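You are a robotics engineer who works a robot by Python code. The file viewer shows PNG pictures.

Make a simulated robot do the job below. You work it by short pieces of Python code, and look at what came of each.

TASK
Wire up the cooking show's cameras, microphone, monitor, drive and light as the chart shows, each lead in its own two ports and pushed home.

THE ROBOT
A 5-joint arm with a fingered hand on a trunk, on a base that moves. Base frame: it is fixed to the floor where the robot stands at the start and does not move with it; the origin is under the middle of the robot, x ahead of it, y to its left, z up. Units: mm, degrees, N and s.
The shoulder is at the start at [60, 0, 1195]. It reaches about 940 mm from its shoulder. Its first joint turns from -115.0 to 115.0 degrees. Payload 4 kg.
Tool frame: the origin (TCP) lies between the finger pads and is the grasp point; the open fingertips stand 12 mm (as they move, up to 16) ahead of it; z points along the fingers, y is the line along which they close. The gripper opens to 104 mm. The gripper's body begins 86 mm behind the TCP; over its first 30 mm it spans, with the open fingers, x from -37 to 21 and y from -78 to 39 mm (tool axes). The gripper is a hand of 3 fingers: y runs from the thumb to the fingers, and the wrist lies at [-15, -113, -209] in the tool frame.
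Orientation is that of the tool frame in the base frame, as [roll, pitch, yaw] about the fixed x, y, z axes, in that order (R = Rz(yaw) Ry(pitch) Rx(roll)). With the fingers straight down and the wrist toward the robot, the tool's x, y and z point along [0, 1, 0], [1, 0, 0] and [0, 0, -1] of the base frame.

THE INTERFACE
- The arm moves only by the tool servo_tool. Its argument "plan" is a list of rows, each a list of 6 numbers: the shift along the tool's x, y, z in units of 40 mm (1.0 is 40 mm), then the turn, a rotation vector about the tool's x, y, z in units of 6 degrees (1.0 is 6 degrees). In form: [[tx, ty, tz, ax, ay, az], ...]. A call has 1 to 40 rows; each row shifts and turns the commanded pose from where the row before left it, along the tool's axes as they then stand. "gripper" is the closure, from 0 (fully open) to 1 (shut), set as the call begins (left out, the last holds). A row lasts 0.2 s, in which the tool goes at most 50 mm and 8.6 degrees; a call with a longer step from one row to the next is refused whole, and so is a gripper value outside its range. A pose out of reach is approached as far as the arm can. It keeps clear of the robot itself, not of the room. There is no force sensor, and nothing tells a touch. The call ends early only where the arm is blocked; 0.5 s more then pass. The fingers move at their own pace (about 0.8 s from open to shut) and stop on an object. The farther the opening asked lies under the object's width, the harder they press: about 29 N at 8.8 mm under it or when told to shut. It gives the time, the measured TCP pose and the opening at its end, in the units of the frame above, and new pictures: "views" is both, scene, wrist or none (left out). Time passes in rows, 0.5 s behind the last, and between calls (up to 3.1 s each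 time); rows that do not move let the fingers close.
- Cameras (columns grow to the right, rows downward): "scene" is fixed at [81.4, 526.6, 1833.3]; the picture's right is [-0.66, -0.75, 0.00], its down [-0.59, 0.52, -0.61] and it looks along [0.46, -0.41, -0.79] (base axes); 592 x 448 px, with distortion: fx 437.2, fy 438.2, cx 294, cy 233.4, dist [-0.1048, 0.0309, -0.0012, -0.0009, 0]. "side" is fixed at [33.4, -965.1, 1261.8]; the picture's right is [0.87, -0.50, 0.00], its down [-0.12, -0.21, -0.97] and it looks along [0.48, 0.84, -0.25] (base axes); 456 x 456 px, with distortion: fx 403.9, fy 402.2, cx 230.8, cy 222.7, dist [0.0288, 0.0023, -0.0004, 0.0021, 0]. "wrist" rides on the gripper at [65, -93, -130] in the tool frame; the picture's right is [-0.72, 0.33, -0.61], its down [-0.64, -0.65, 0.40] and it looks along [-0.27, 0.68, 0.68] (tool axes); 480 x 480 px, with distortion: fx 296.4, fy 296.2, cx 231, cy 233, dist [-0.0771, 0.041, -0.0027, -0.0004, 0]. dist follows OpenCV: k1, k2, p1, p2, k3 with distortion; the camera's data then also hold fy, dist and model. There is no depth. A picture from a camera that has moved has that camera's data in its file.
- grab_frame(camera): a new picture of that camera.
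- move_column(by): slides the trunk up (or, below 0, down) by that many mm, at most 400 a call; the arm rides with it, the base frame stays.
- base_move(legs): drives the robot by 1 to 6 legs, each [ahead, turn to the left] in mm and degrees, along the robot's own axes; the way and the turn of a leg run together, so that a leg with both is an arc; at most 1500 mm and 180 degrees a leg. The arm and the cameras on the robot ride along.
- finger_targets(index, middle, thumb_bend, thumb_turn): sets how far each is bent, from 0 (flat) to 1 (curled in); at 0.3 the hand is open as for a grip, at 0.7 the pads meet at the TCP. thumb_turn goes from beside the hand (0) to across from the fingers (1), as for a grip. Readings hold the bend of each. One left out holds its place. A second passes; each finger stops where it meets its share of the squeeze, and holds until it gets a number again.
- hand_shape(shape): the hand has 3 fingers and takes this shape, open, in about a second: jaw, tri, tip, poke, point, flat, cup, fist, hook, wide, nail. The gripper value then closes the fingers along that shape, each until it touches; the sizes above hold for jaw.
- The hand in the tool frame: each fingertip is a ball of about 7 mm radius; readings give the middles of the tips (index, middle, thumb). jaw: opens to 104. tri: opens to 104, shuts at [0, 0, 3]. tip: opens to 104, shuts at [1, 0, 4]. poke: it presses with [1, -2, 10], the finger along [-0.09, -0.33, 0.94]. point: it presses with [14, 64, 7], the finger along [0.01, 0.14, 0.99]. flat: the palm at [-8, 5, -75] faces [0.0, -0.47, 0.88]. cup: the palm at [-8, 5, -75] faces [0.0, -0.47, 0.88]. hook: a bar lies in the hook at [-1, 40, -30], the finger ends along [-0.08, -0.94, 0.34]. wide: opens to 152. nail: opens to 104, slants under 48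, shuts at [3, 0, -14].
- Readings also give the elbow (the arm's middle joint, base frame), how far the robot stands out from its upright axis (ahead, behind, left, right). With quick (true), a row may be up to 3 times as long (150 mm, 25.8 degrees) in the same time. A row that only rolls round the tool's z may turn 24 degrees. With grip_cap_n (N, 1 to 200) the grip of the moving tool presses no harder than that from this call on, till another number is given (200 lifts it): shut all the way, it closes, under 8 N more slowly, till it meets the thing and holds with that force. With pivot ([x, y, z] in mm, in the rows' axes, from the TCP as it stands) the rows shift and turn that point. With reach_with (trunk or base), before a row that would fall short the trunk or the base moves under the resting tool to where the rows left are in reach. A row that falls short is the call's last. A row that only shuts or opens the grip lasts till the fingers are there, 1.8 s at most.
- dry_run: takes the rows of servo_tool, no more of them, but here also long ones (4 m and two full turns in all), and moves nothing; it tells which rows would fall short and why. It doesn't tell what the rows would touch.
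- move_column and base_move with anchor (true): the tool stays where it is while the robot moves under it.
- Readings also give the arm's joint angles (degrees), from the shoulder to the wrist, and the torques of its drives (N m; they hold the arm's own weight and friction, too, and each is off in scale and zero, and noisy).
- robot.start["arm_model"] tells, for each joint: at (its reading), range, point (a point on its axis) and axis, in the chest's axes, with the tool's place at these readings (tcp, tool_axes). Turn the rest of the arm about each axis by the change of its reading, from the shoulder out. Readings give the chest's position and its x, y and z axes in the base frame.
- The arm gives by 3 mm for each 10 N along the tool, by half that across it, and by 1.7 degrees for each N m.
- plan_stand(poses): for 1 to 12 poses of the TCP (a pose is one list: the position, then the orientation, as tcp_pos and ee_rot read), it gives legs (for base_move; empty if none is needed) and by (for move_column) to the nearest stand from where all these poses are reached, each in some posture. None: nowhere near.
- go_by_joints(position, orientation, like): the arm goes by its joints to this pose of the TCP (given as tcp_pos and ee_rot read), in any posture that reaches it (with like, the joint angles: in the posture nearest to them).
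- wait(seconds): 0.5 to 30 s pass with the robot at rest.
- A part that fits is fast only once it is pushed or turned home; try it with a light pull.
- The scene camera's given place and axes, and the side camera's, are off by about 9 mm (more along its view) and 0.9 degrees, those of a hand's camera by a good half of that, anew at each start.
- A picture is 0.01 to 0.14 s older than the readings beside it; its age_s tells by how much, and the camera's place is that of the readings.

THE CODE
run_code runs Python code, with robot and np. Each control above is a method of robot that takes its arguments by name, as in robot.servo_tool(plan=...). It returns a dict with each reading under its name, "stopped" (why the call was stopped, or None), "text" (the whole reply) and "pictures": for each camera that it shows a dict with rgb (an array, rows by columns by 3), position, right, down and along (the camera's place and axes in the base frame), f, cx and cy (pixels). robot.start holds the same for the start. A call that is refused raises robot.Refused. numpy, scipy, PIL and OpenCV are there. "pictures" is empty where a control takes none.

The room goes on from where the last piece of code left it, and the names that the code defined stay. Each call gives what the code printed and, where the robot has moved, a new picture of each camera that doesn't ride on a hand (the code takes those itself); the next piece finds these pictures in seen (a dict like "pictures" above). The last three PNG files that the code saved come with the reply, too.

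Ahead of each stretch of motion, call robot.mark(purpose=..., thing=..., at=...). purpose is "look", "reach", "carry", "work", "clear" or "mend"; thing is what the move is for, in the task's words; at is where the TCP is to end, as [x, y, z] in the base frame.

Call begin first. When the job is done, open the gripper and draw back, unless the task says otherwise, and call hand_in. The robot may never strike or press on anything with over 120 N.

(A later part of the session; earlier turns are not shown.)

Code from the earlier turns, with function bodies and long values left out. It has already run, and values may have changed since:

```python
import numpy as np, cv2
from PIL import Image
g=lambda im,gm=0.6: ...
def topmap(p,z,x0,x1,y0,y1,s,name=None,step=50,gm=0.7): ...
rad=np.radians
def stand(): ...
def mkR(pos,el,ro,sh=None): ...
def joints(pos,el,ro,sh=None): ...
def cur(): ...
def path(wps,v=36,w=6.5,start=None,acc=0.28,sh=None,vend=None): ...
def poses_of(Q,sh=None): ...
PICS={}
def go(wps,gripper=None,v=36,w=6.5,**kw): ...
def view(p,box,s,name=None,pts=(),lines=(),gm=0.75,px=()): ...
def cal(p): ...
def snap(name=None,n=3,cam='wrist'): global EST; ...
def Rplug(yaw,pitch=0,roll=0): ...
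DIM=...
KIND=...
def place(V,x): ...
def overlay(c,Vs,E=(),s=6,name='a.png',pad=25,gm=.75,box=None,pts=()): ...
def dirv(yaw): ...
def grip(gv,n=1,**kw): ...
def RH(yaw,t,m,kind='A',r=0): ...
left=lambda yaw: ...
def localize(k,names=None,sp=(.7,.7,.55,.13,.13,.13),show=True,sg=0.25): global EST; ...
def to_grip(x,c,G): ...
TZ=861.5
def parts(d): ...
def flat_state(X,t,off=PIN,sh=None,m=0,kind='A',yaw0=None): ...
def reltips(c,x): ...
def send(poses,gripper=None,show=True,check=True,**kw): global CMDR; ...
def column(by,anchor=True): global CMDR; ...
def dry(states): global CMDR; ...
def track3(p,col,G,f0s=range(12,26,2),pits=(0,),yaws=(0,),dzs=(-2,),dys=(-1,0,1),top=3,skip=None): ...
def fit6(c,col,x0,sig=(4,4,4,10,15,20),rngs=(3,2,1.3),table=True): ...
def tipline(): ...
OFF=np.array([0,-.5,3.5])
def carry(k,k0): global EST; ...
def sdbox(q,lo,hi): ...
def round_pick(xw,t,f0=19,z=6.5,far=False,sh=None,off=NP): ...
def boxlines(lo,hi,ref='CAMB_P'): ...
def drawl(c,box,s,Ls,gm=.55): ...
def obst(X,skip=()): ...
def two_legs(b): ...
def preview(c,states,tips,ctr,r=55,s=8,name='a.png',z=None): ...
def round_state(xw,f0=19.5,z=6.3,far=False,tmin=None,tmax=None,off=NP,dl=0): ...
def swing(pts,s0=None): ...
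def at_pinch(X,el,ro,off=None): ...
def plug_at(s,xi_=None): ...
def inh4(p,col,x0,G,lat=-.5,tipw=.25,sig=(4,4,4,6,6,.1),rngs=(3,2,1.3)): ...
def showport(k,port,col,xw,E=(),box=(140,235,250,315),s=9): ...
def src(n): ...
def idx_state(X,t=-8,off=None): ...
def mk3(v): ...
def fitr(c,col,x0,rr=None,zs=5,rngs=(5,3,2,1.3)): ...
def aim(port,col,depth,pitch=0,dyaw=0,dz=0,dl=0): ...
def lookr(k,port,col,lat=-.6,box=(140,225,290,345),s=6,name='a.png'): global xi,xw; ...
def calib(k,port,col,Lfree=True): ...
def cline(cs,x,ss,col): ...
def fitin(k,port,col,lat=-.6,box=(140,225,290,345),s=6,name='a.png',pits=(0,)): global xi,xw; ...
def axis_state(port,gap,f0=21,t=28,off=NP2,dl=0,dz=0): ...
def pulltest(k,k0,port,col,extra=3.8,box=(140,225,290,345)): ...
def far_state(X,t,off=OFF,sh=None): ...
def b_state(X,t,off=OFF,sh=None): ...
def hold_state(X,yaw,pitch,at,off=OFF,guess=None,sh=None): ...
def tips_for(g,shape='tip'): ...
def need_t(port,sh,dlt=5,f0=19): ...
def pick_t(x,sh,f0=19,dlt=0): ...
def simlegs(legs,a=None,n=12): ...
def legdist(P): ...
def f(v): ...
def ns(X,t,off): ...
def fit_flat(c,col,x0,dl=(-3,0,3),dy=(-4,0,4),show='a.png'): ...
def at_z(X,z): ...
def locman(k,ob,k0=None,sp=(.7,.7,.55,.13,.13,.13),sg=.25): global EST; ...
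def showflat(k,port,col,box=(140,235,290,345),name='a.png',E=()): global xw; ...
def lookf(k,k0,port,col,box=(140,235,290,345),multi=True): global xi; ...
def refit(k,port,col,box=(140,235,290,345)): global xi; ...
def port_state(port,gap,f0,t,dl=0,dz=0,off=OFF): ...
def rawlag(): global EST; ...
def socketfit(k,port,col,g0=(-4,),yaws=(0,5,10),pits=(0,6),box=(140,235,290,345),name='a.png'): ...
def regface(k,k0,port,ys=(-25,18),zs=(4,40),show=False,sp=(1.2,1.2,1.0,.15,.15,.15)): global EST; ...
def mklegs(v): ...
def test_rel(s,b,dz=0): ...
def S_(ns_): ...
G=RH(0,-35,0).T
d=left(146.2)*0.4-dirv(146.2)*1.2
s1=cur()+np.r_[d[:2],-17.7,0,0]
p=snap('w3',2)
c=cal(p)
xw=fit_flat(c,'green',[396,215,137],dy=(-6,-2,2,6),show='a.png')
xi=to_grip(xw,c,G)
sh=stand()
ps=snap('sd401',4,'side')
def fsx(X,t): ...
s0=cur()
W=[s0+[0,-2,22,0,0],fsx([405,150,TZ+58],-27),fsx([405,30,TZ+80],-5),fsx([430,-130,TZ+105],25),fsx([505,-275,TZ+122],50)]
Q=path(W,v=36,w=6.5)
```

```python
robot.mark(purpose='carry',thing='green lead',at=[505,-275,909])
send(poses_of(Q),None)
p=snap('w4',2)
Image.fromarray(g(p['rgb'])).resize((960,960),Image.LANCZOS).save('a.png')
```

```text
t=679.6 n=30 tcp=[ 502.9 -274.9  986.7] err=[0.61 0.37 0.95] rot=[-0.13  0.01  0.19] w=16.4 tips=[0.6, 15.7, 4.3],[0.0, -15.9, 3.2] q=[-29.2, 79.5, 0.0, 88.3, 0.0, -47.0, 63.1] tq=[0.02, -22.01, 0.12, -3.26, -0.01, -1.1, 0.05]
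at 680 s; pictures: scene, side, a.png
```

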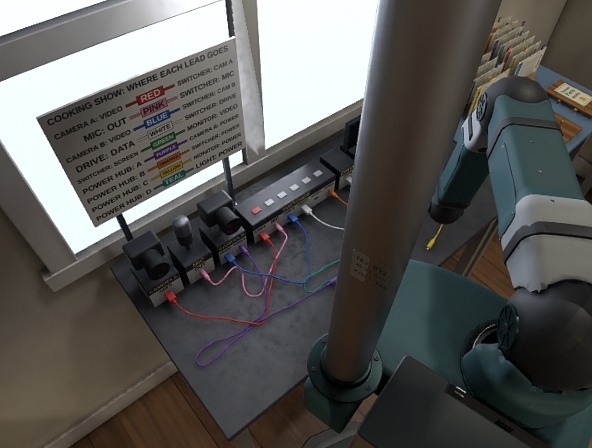

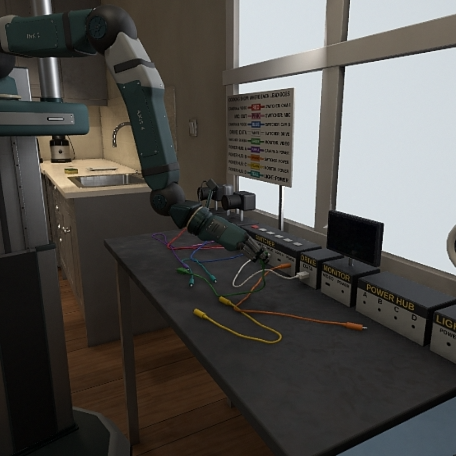

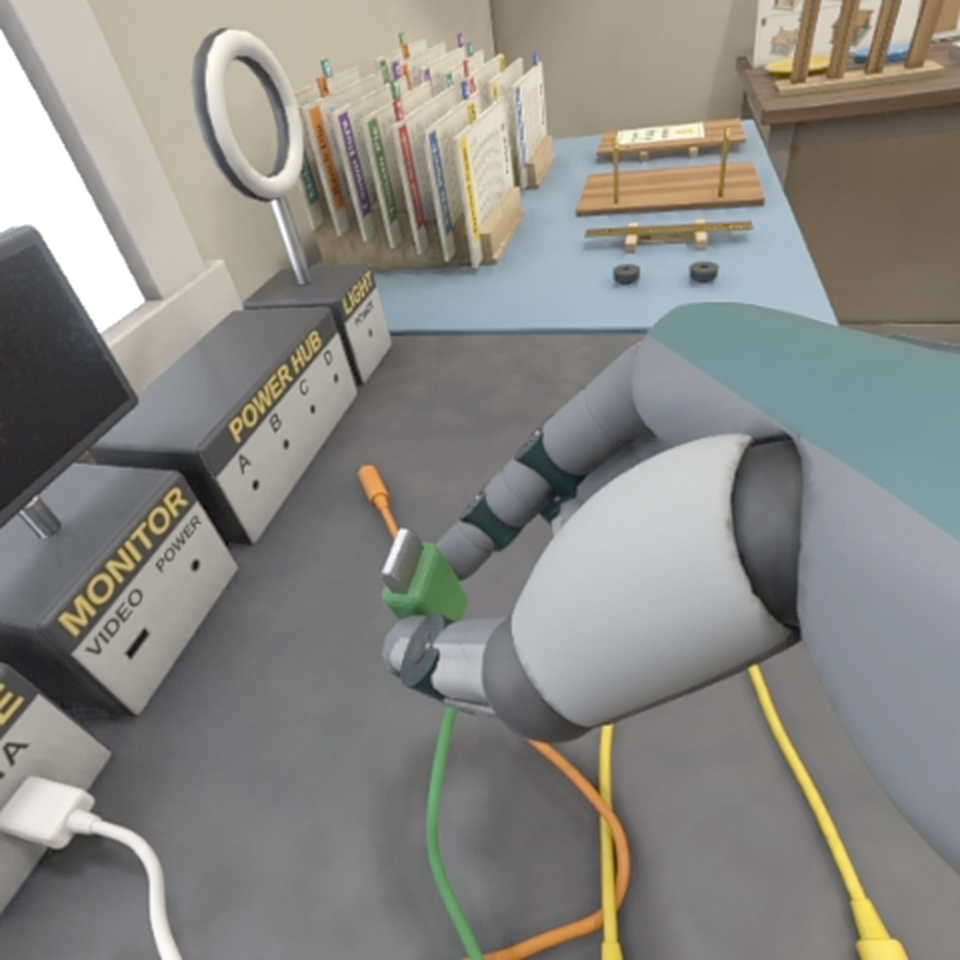

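```python
ps=snap('sd402',4,'side')
view(ps,(140,220,340,360),5,name='a.png')
xi,xw,E,q=track3(PICS['w4'],'green',G,f0s=(15,17,19),pits=(-10,-5,0,5),yaws=(5,11),dzs=(-1.5,))
c=cal(PICS['w4']); overlay(c,[place(V,xw) for V in parts(DIM['hdmi'])],E,s=6,name='b.png',box=np.array((160,240,280,370)))
print(Rplug(*xw[3:])[:,0])
```

```text
in hand [11.58  2.   -6.94  8.02 -0.74  0.34] sd [0.48 0.38 0.33 0.35 0.26 0.6 ] [0.16] 170 36 tips [-15.93 -15.62   2.96 -11.4   15.66   4.08] 
world [ 510.88 -273.3   997.73   50.32   79.94  -54.41]
[0.11 0.13 0.98]
at 680 s; pictures: a.png, b.png
```

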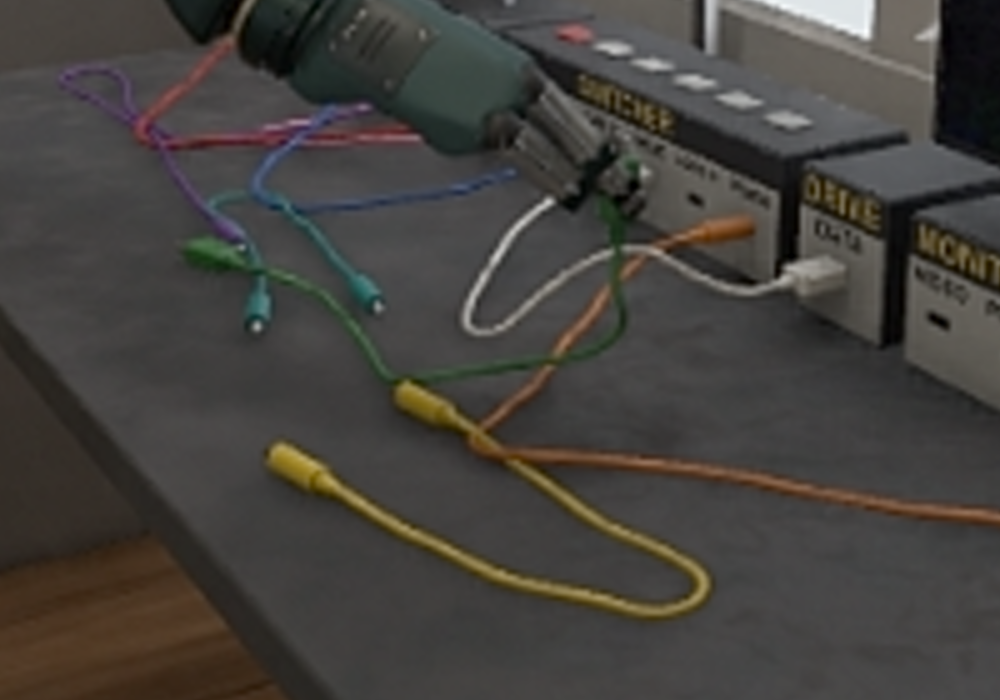

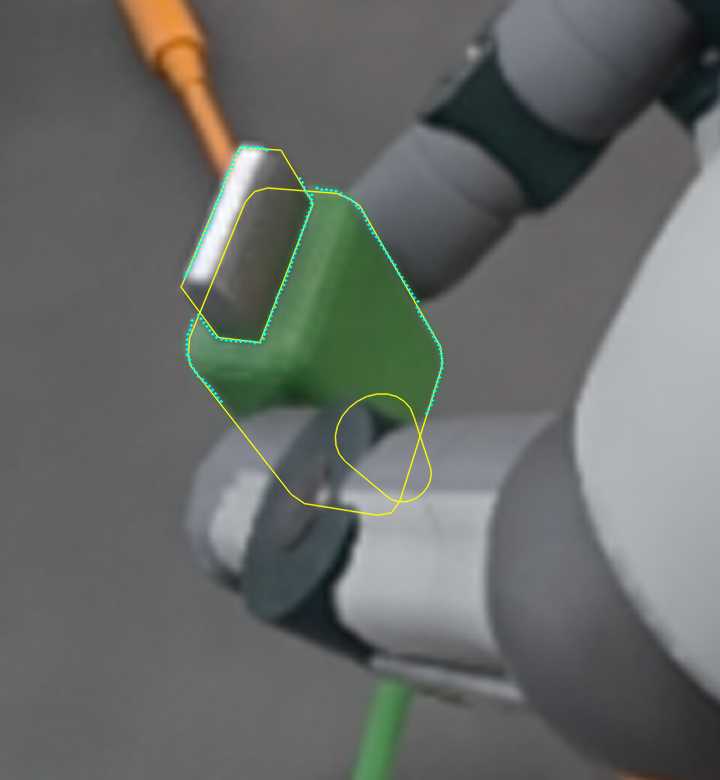

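```python
robot.mark(purpose='carry',thing='green lead',at=[590,-282,870])
column(-72,anchor=False)
p=snap('w5',2)
print(cur(), need_t('MON_V',stand(),dlt=-4))
ps=snap('sd403',3,'side'); view(ps,(140,220,340,360),5,name='a.png')
Image.fromarray(g(p['rgb'])).resize((960,960),Image.LANCZOS).save('b.png')
```

```text
column 681.2 [  48.43  195.4  1351.41  -78.53] tcp [503.1, -274.2, 915.8]
[ 502.78 -274.45  916.22   30.82   63.06] (51.8, array([-37.,  98.,  44., -22.,  65., 671.]), [(25, 'thIP', 'boxes'), (31, 'idxPIP', 'boxes')])
at 681 s; pictures: scene, side, a.png, b.png
```

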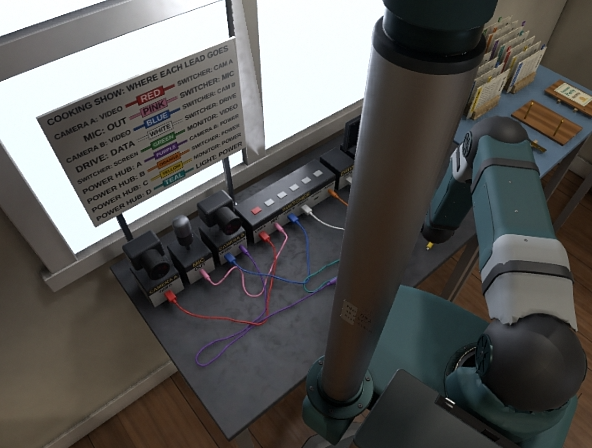

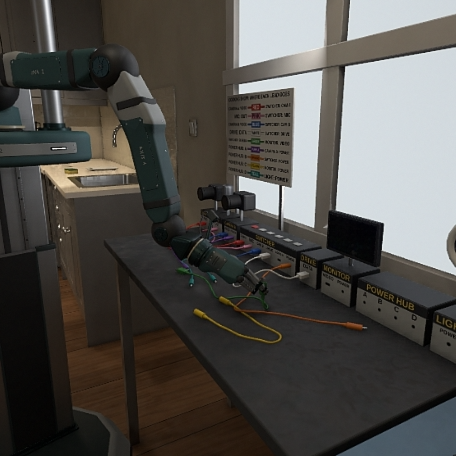

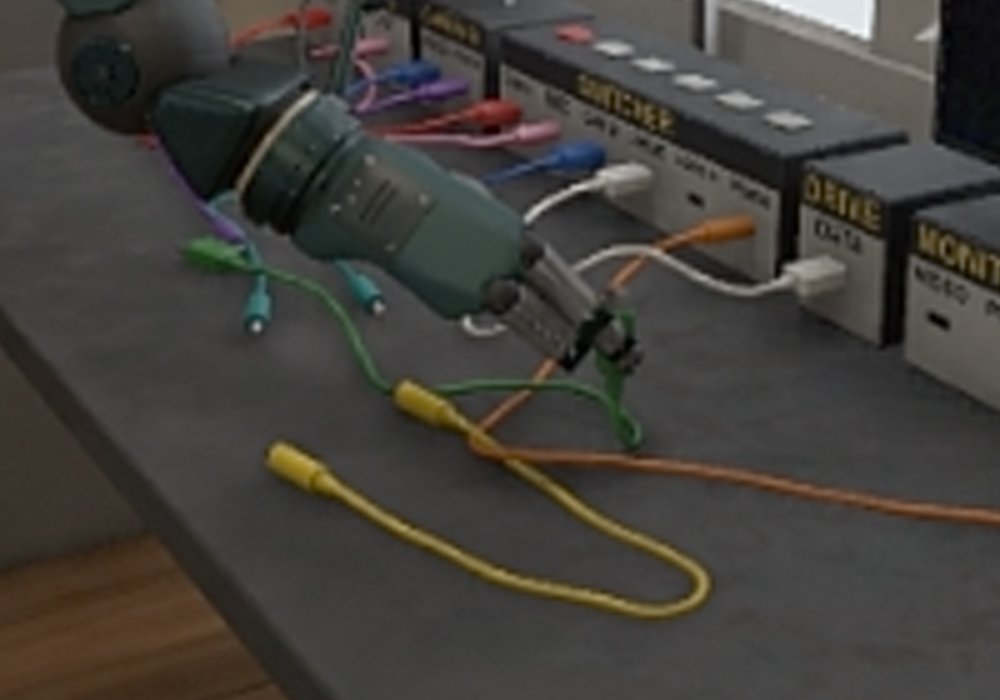

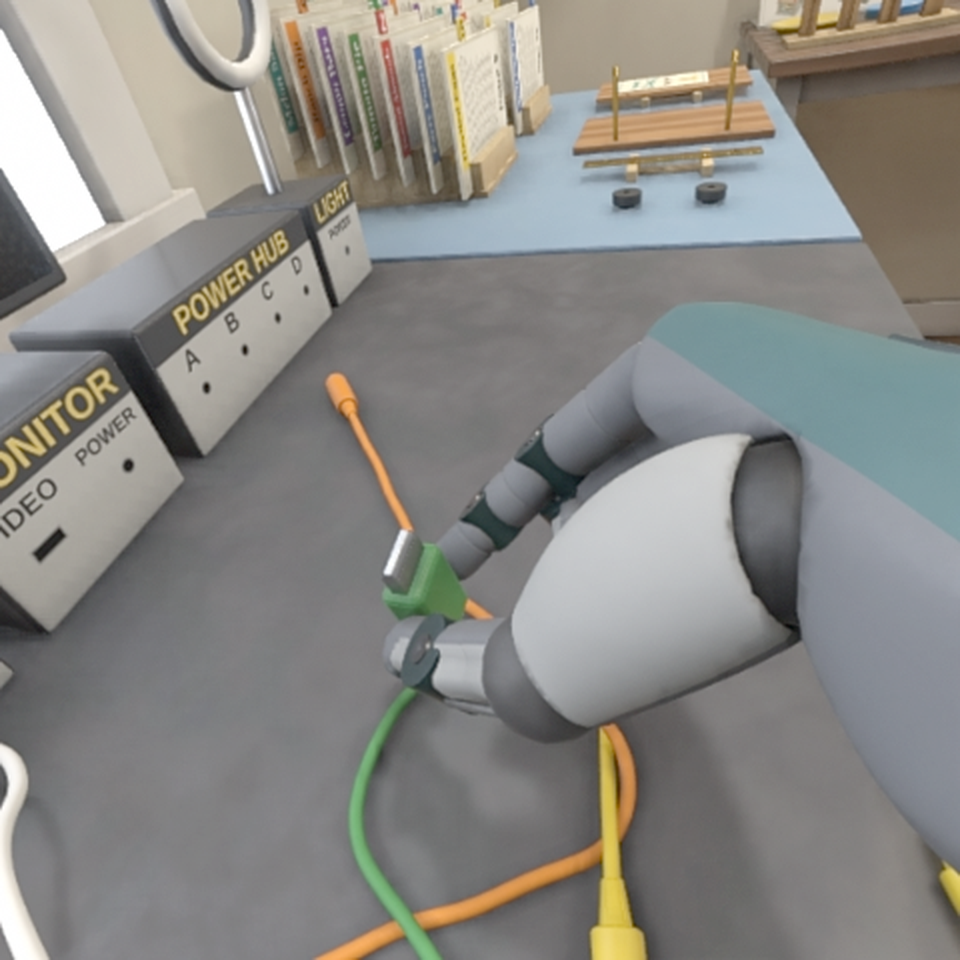

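```python
W=[fsx([540,-277,TZ+39],50),fsx([562,-279,TZ+27],50),fsx([585,-281,TZ+15],50.3),fsx([600,-282,TZ+8.6],50.5)]
go(W,v=13,w=5)
p=snap('w6',3); localize('w6'); c=cal(p)
G=RH(0,50.5,0).T
xi,xw,E,q=track3(p,'green',G,f0s=(11,13,15,17),pits=(0,5,10,20),yaws=(-6,0,8),dzs=(-3,))
overlay(c,[place(V,xw) for V in parts(DIM['hdmi'])],E,s=6,name='a.png',box=np.array((140,240,290,370)))
ps=snap('sd404',3,'side'); view(ps,(140,220,340,360),5,name='b.png')
print(tipline())
```

```text
t=684.1 n=12 tcp=[ 596.9 -282.   870.9] err=[-0.4   0.51 -1.43] rot=[ 0.19  0.1  -0.02] w=16.3 tips=[1.1, 11.9, 2.6],[0.5, -12.9, 1.3] q=[-34.4, 93.4, 0.0, 60.6, 0.0, -33.2, 63.6] tq=[-0.26, -22.95, 0.14, -5.29, -0.02, -0.95, 0.08]
loc w6 [ 0.24 -0.12 -0.1   0.01  0.01  0.03] ['MON_V', 'MON_P', 'HUB_A', 'HUB_B', 'HUB_C', 'HUB_D', 'LIGHT'] max px 0.1
in hand [17.4   4.02 -2.35  6.61 -2.91  8.19] sd [0.18 0.24 0.31 0.4  0.48 0.77] [0.14] 185 33 tips [-16.49 -13.88   2.71 -15.03  10.73  -0.38] 
world [ 615.15 -279.04  869.04    6.86   -3.01    8.38]
(np.float64(4.877097751589984), np.float64(1.017996004255882), np.float64(24.841296262473854))
at 684 s; pictures: scene, side, a.png, b.png
```

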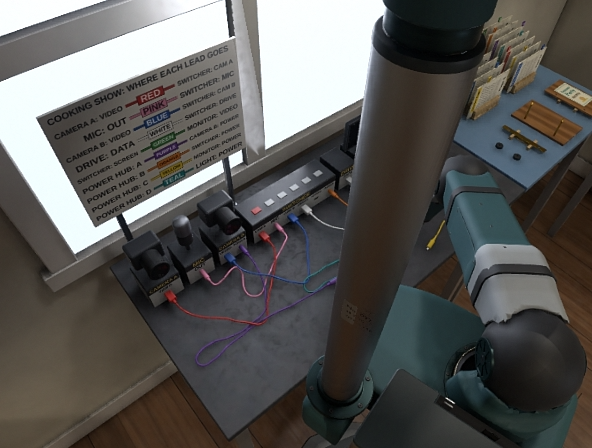

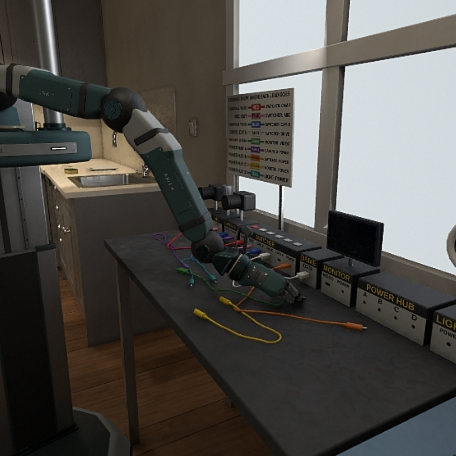

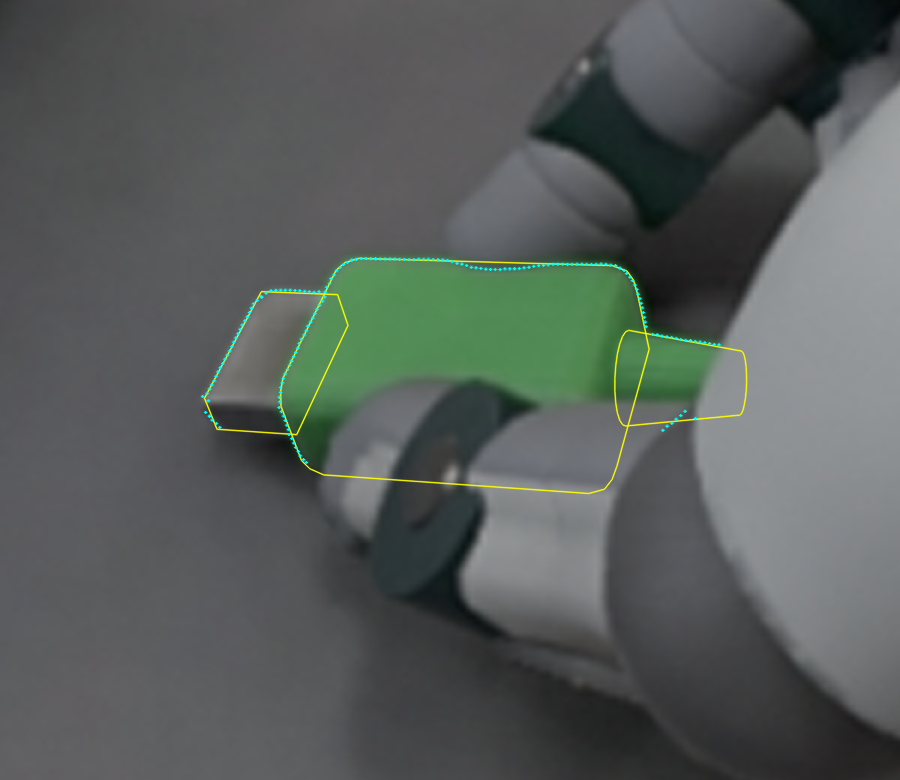

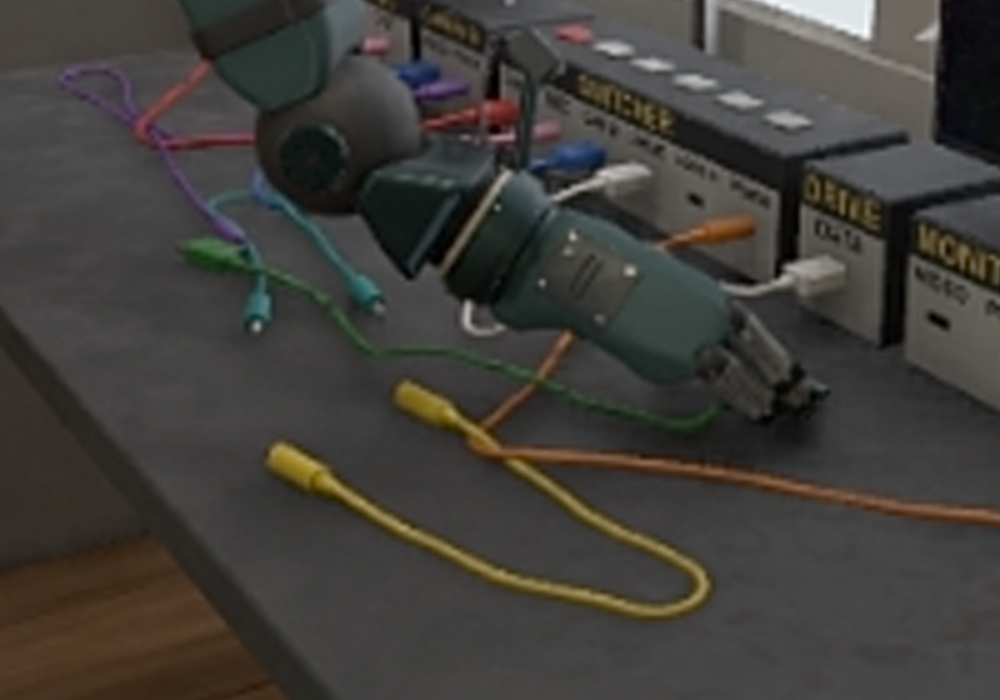

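```python
robot.mark(purpose='reach',thing='green lead',at=[596,-282,871])
grip(0.745,1)
p=snap('w7',3); localize('w7'); c=cal(p)
xw=fit_flat(c,'green',[615,-279,4],dy=(-10,-5,0,5),show='a.png')
x6=fit6(c,'green',xw); print(x6[0],x6[2:])
print(flat_state(c['P']+c['R']@OFF,50.5,off=OFF)[1])
```

```text
t=685.8 tcp=[596.9, -281.8, 870.9] w=25.7 tips=[[0.5, 19.2, 3.3], [-8.1, -2.7, -52.3], [0.1, -19.8, 2.9]] bend=[0.61, 0.96, 0.61, 1.0] tq=[-0.43, -23.01, 0.43, -4.93, -0.01, -0.89, 0.03]
loc w7 [ 0.29 -0.11  0.08 -0.02 -0.    0.03] ['MON_V', 'MON_P', 'HUB_A', 'HUB_B', 'HUB_C', 'HUB_D', 'LIGHT'] max px 0.08
plug [ 614.75 -275.77  867.35   13.45    0.      0.  ] [0.1] tips [-19.79 -22.53   2.61 -11.41  15.56   2.65] tipline yaw 1.1
[ 613.28 -272.98  871.3    15.56    2.32  -29.65] ([0.1], np.float64(29.315968133753184))
0.24352593358601143
at 686 s; pictures: scene, side, a.png
```

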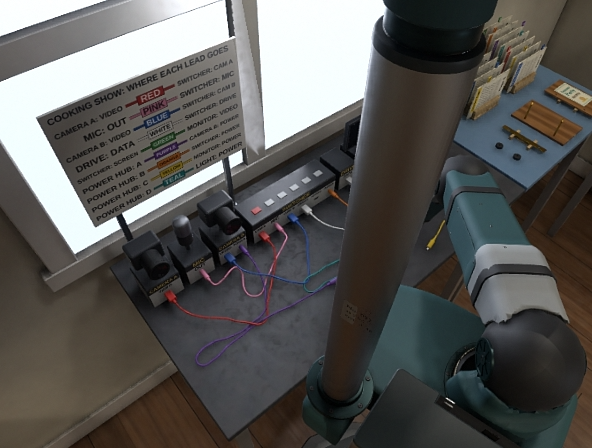

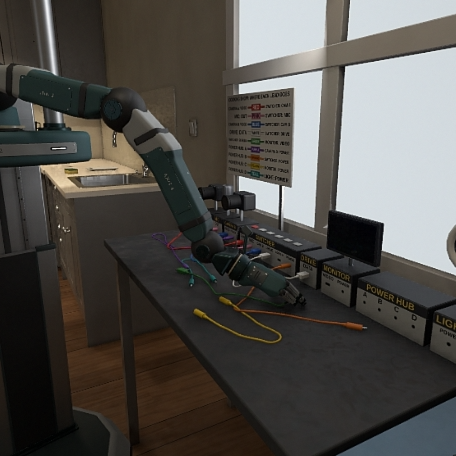

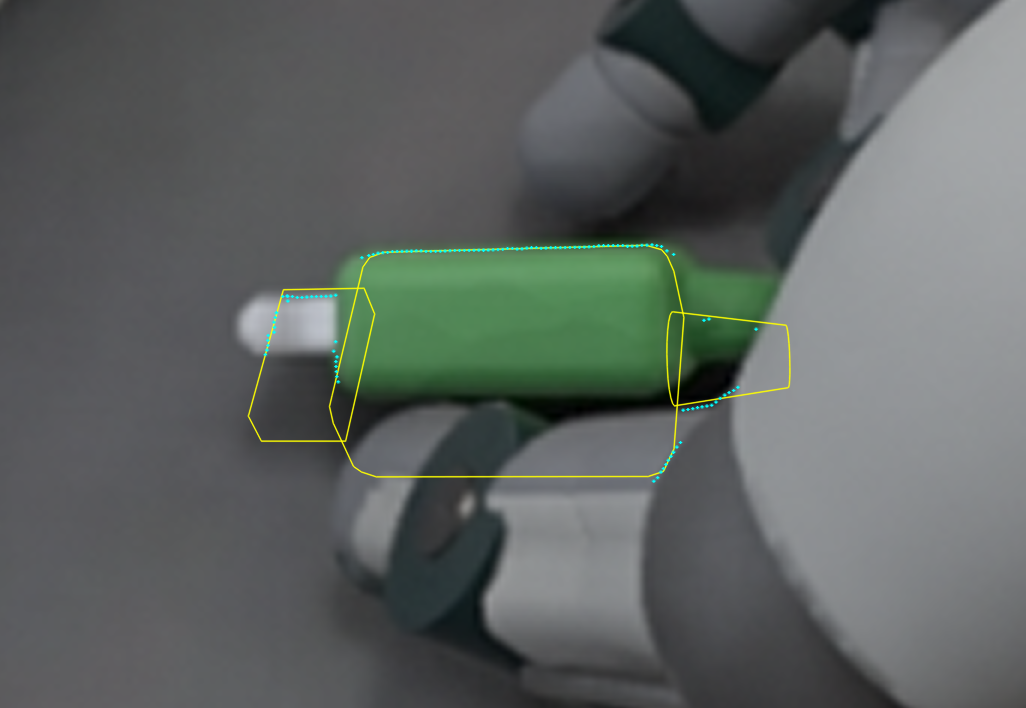

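```python
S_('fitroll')
best=[]
for r0 in (35,50,65,80,95):
    for yw in (0,8,15):
        for dy in (-4,0,4):
            try:
                x=fit6(c,'green',[615,-279+dy,TZ+10,yw,0,r0])
                best.append((x[3],x[0],x[1]))
            except Exception as e: pass
best.sort(key=lambda a:-a[0])
for b_ in best[:5]: print(round(b_[0],1),b_[1],reltips(c,b_[1]).ravel())
overlay(c,[place(V,best[0][1]) for V in parts(DIM['hdmi'])],best[0][2],s=6,name='a.png',box=np.array((140,240,290,370)))
ps=snap('sd405',4,'side'); view(ps,(220,260,340,340),8,name='b.png')
Image.fromarray(g(p['rgb'])).resize((960,960),Image.LANCZOS).save('c.png')
```

```text
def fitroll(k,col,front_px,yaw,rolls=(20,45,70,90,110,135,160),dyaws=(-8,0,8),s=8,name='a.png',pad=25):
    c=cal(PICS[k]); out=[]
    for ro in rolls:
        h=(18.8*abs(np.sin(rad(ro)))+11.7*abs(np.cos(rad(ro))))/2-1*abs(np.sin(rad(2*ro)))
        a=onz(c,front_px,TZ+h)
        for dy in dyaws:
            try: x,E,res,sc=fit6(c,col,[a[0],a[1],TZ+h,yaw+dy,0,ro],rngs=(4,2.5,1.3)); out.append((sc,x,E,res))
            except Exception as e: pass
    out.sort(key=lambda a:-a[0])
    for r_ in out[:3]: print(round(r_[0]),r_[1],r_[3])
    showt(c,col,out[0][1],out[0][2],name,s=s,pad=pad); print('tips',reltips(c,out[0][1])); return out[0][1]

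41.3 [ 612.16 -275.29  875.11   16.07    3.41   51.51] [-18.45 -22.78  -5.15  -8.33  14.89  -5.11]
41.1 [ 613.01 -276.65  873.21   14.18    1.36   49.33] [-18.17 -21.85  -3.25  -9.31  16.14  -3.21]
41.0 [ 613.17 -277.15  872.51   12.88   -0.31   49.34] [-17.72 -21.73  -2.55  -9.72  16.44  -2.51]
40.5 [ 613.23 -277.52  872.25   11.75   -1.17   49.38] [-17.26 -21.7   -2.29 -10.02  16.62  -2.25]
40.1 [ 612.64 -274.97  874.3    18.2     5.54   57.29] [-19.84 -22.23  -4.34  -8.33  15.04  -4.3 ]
at 686 s; pictures: a.png, b.png, c.png
```

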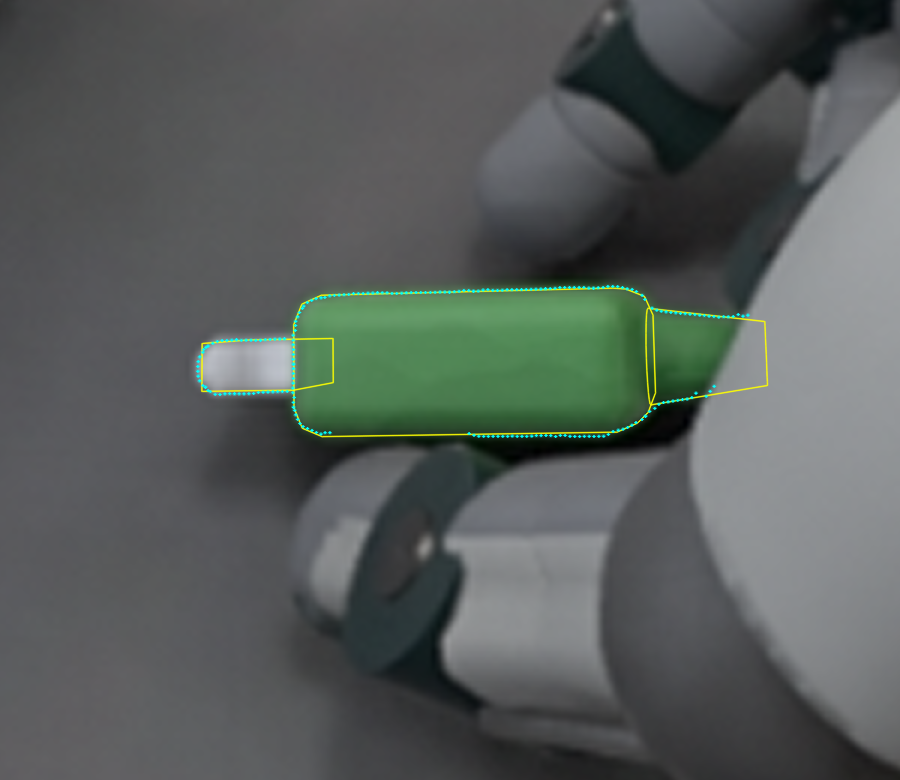

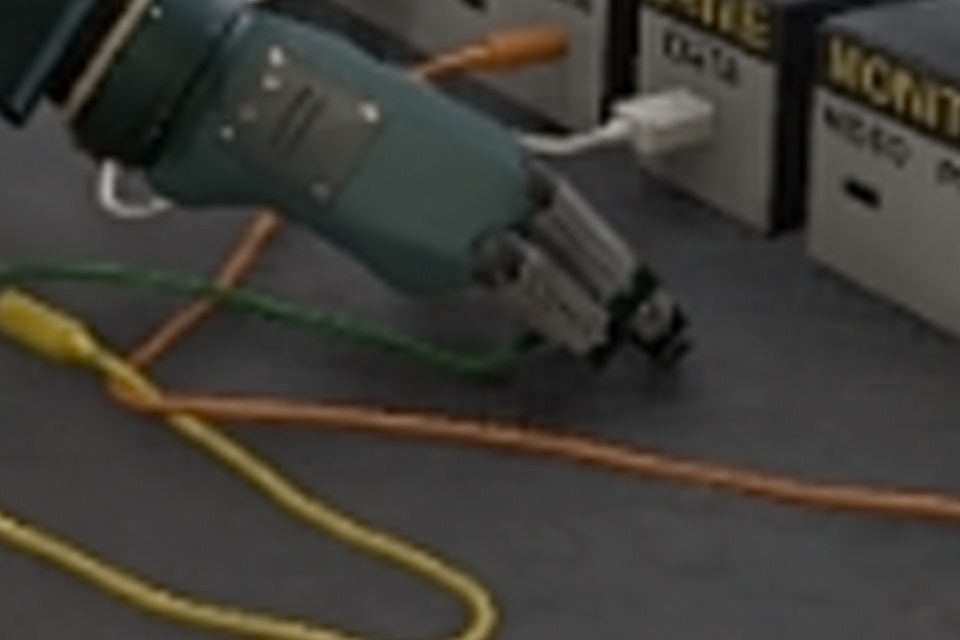

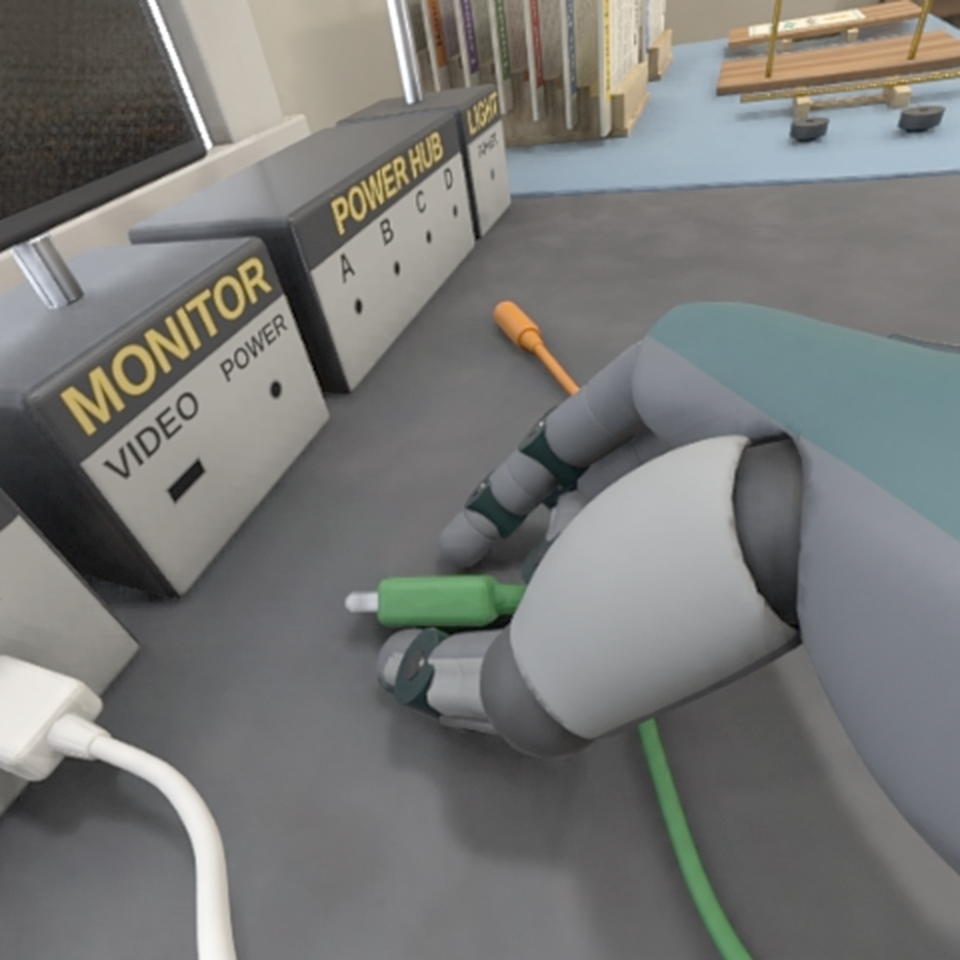

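```python
XR=best[2][1].copy()
robot.mark(purpose='mend',thing='green lead',at=[596,-282,871])
grip(0.64,1)
def fitany(k,col,x0,rolls=(0,20,35,50,65,90,120),yaws=(-6,0,6),dys=(-4,0,4),name='a.png',box=(130,230,300,380)):
    c=cal(PICS[k]); out=[]
    for r0 in rolls:
        h=(18.8*abs(np.sin(rad(r0)))+11.7*abs(np.cos(rad(r0))))/2-1*abs(np.sin(rad(2*r0)))
        for yw in yaws:
            for dy in dys:
                try:
                    x=fit6(c,col,[x0[0],x0[1]+dy,TZ+h,x0[3]+yw,0,r0],sig=(4,4,4,10,3,20)); out.append((x[3],x[0],x[1]))
                except Exception: pass
    out.sort(key=lambda a:-a[0])
    for b_ in out[:3]: print(round(b_[0],1),b_[1],reltips(c,b_[1]).ravel())
    overlay(c,[place(V,out[0][1]) for V in parts(DIM[KIND[col]])],out[0][2],s=6,name=name,box=np.array(box)); return out[0][1]
p=snap('w8',3); localize('w8')
XR=fitany('w8','green',XR)
```

```text
t=686.5 tcp=[596.8, -281.8, 870.9] w=37.3 tips=[[0.1, 27.6, 4.5], [-9.2, -3.3, -47.7], [0.7, -26.1, 2.5]] bend=[0.55, 0.93, 0.56, 1.0] tq=[-0.33, -22.39, 0.12, -5.17, -0.06, -0.9, 0.05]
loc w8 [ 0.31 -0.09 -0.02 -0.    0.01  0.02] ['MON_V', 'MON_P', 'HUB_A', 'HUB_B', 'HUB_C', 'HUB_D', 'LIGHT'] max px 0.11
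42.5 [ 612.06 -274.99  875.22   16.05    3.29   51.59] [-20.06 -31.33  -6.52  -6.53  20.64  -4.64]
41.9 [ 613.18 -276.8   872.72   13.61    0.6    49.42] [-19.37 -30.14  -4.02  -8.07  22.37  -2.14]
41.9 [ 613.21 -276.84  872.66   13.57    0.57   49.39] [-19.37 -30.11  -3.97  -8.1   22.4   -2.09]
at 687 s; pictures: scene, side, a.png
```

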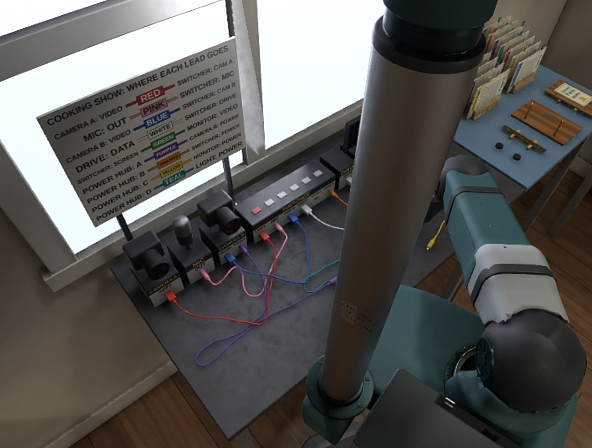

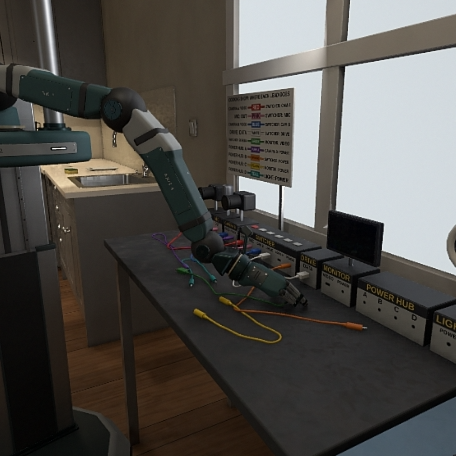

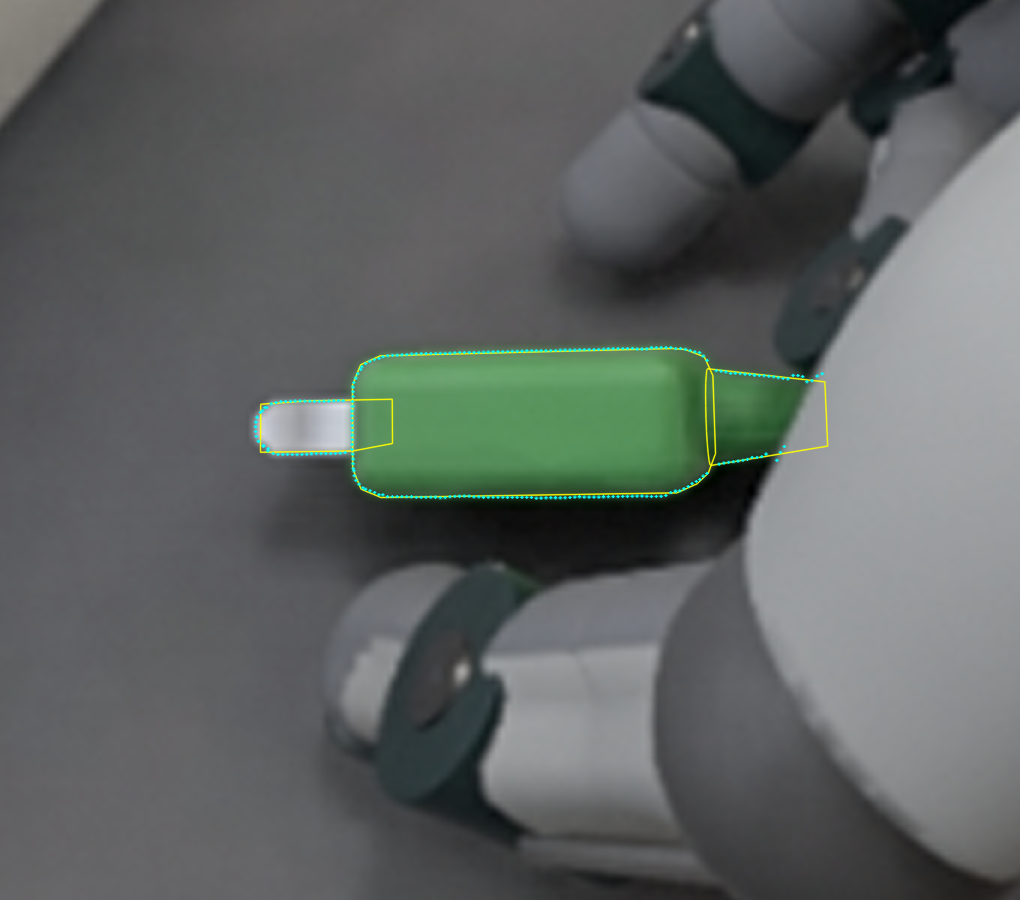

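```python
XR=np.array([613.2,-276.8,872.7,13.6,.6,49.4])
d1=-dirv(13.6)*5.5+left(13.6)*12.5; d2=d1+left(5)*13
s0=cur(); robot.mark(purpose='mend',thing='green lead',at=[float(v) for v in s0[:3]+d2])
go([s0+np.r_[d1[:2],.6,0,0],s0+np.r_[d2[:2],.6,0,0]],v=6)
p=snap('w9',3); localize('w9')
XR2=fitany('w9','green',XR+[0,6,0,-5,0,0],yaws=(-10,0,8))
```

```text
t=688.5 n=8 tcp=[ 588.  -258.5  871.9] err=[-0.39  0.77 -0.26] rot=[ 0.1  -0.1  -0.07] w=37.6 tips=[-0.5, 26.3, 3.5],[0.7, -26.1, 2.5] q=[-35.3, 91.0, 0.0, 67.7, 0.0, -38.0, 63.8] tq=[-0.38, -22.41, 0.25, -4.57, -0.06, -0.94, 0.03]
loc w9 [ 0.19 -0.11 -0.06 -0.03  0.01  0.03] ['MON_V', 'MON_P', 'HUB_A', 'HUB_B', 'HUB_C', 'HUB_D', 'LIGHT'] max px 0.15
43.3 [ 609.71 -256.95  871.6    25.44   -0.27   46.28] [-28.88 -17.27  -2.68  -7.21  30.43  -0.87]
43.3 [ 609.77 -256.96  871.56   25.6    -0.07   46.2 ] [-28.97 -17.16  -2.64  -7.17  30.48  -0.83]
25.6 [ 610.59 -258.56  870.73   23.14   -0.83   57.41] [-28.34 -16.6   -1.81  -8.61  31.94  -0.  ]
at 689 s; pictures: scene, side, a.png
```

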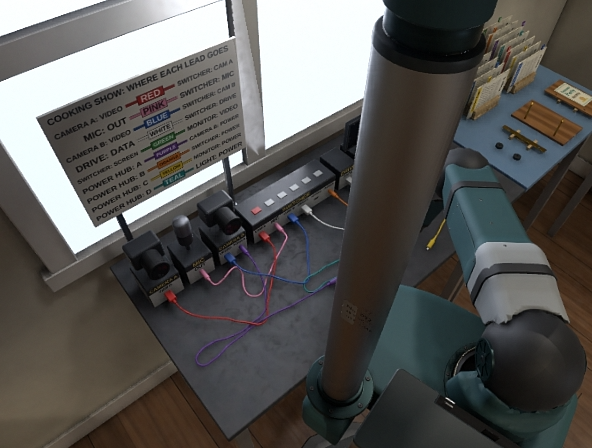

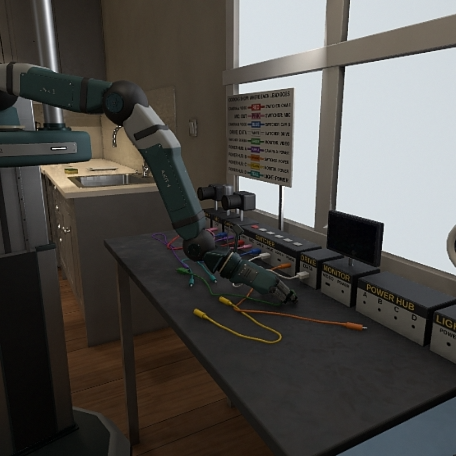

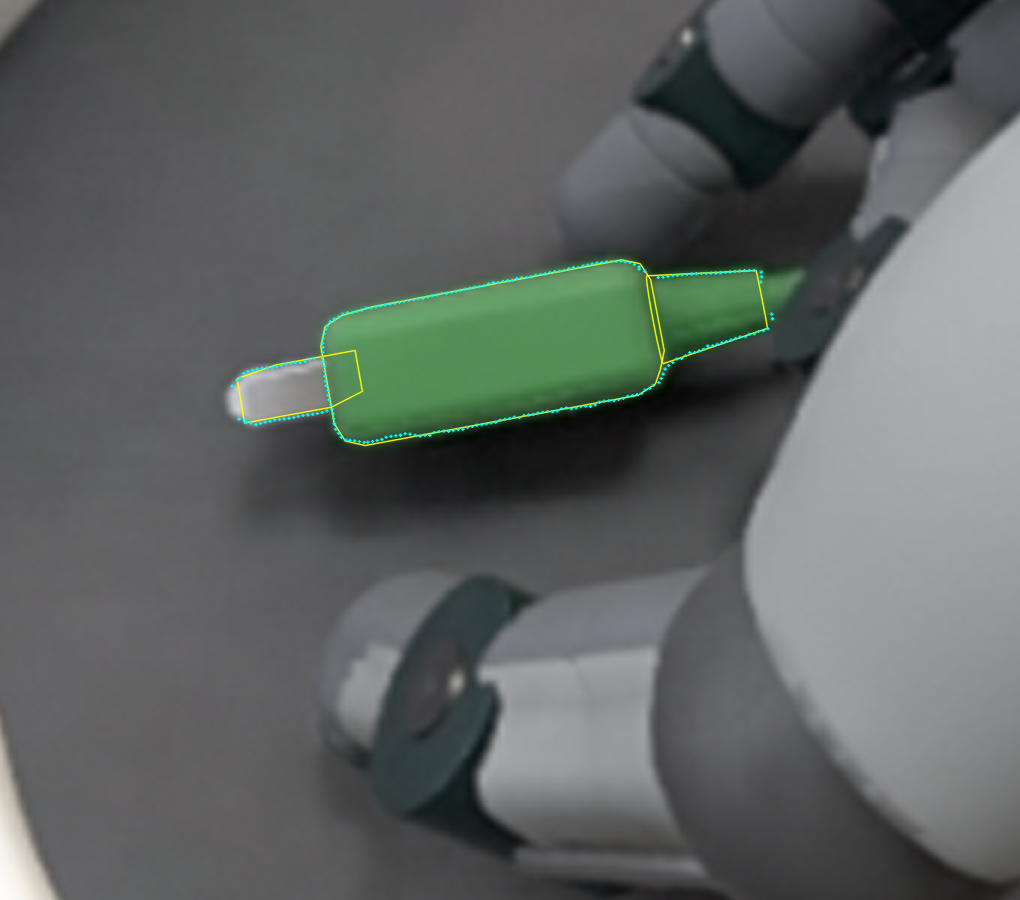

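```python
s0=cur(); X0=s0[:3]+mkR(s0[:3],s0[3],s0[4])@OFF
W=[fsx(X0+[0,-14,0],50.5),fsx(X0+[8,-36,0],51),fsx(X0+[11,-57,0],51.5)]
robot.mark(purpose='mend',thing='green lead',at=[float(v) for v in W[-1][:3]])
go(W,v=10)
p=snap('w10',3); localize('w10')
XR3=fitany('w10','green',[617,-307,0,-7,0,0],yaws=(-8,0,8),dys=(-5,0,5))
```

```text
t=690.8 n=10 tcp=[ 598.8 -315.7  871.3] err=[-0.35 -0.13 -0.31] rot=[0.   0.1  0.08] w=37.7 tips=[-0.5, 26.3, 3.5],[-0.2, -26.9, 3.4] q=[-32.8, 96.9, 0.0, 52.2, 0.0, -29.1, 64.3] tq=[-0.63, -23.05, 0.15, -5.13, -0.01, -0.82, 0.0]
loc w10 [ 0.71  0.53  0.27 -0.01 -0.01  0.04] ['MON_V', 'MON_P', 'HUB_A', 'HUB_B', 'HUB_C', 'HUB_D', 'LIGHT'] max px 0.07
26.2 [ 613.86 -305.64  869.13  -19.35    1.48  -10.88] [  0.31 -37.89  -0.24 -15.69  12.85   0.07]
24.6 [ 614.97 -306.67  873.17  -17.92    4.22   47.13] [ -2.   -37.24  -4.27 -16.73  13.88  -3.97]
24.5 [ 615.17 -306.98  872.27  -18.48    3.11   44.77] [ -1.93 -37.03  -3.37 -17.15  13.95  -3.07]
at 691 s; pictures: scene, side, a.png
```

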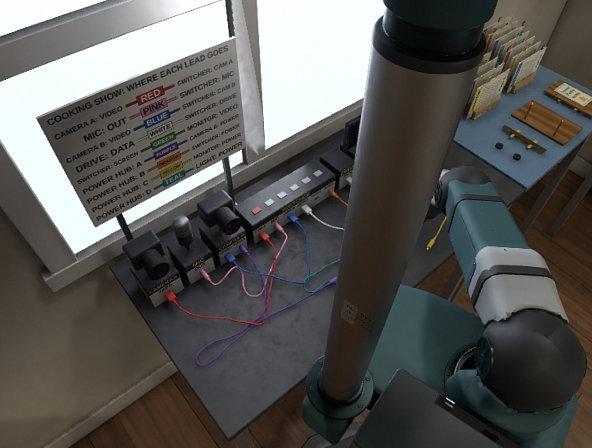

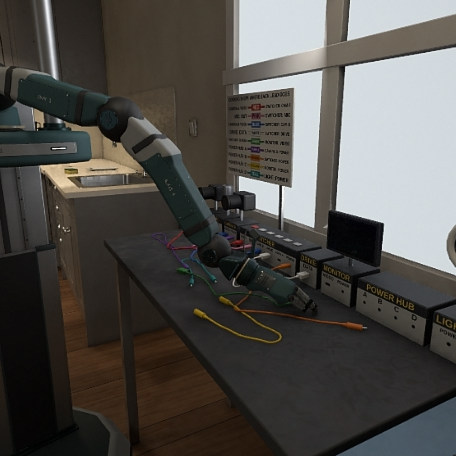

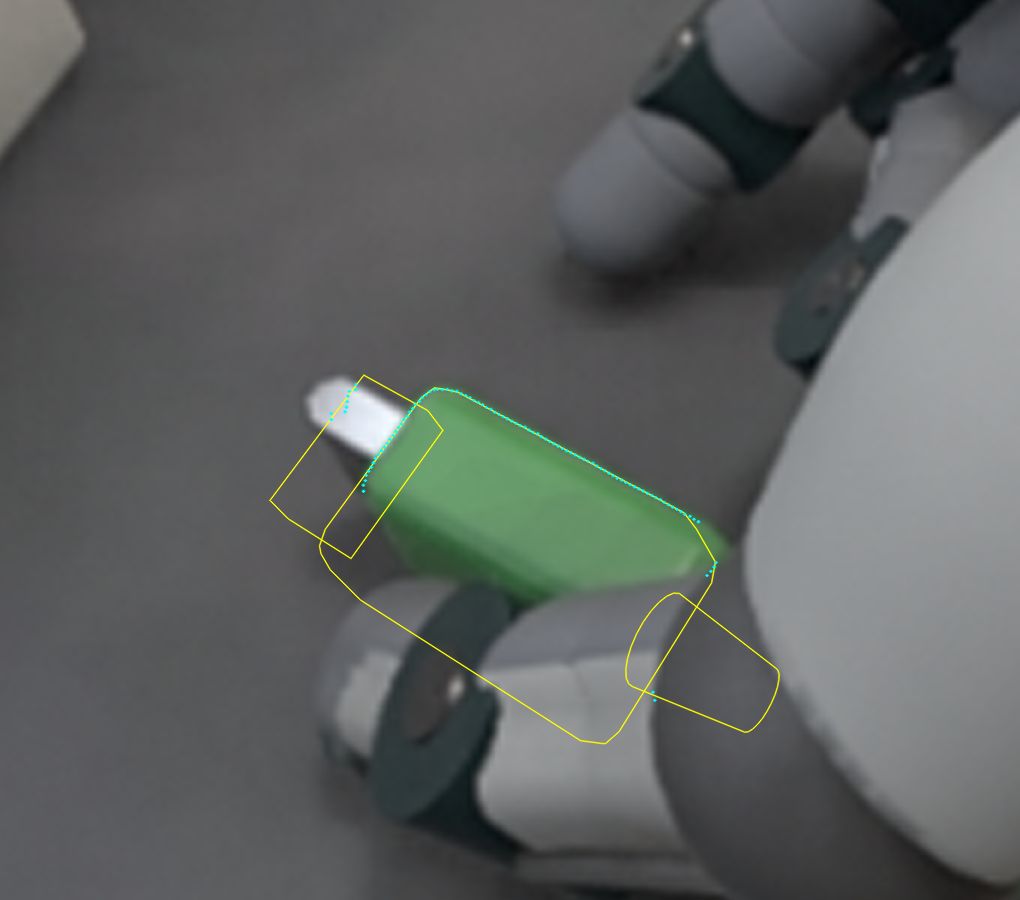

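```python
XR3=fitany('w10','green',[615,-307,0,-19,0,0],rolls=(55,65,72,80,90),yaws=(-4,0,4),dys=(-3,-1,1))
ps=snap('sd406',6,'side'); view(ps,(160,250,330,345),6,name='b.png')
```

```text
29.0 [ 612.06 -306.89  870.3   -21.08   -1.03   86.24] [  2.68 -36.05  -1.41 -14.84  14.18  -1.1 ]
28.5 [ 611.88 -306.6   870.76  -20.29   -0.61   84.  ] [  2.45 -36.29  -1.86 -14.37  14.18  -1.55]
28.3 [ 611.68 -306.72  871.06  -20.23   -0.17   81.  ] [  2.57 -36.1   -2.16 -14.21  14.38  -1.86]
at 691 s; pictures: a.png, b.png
```

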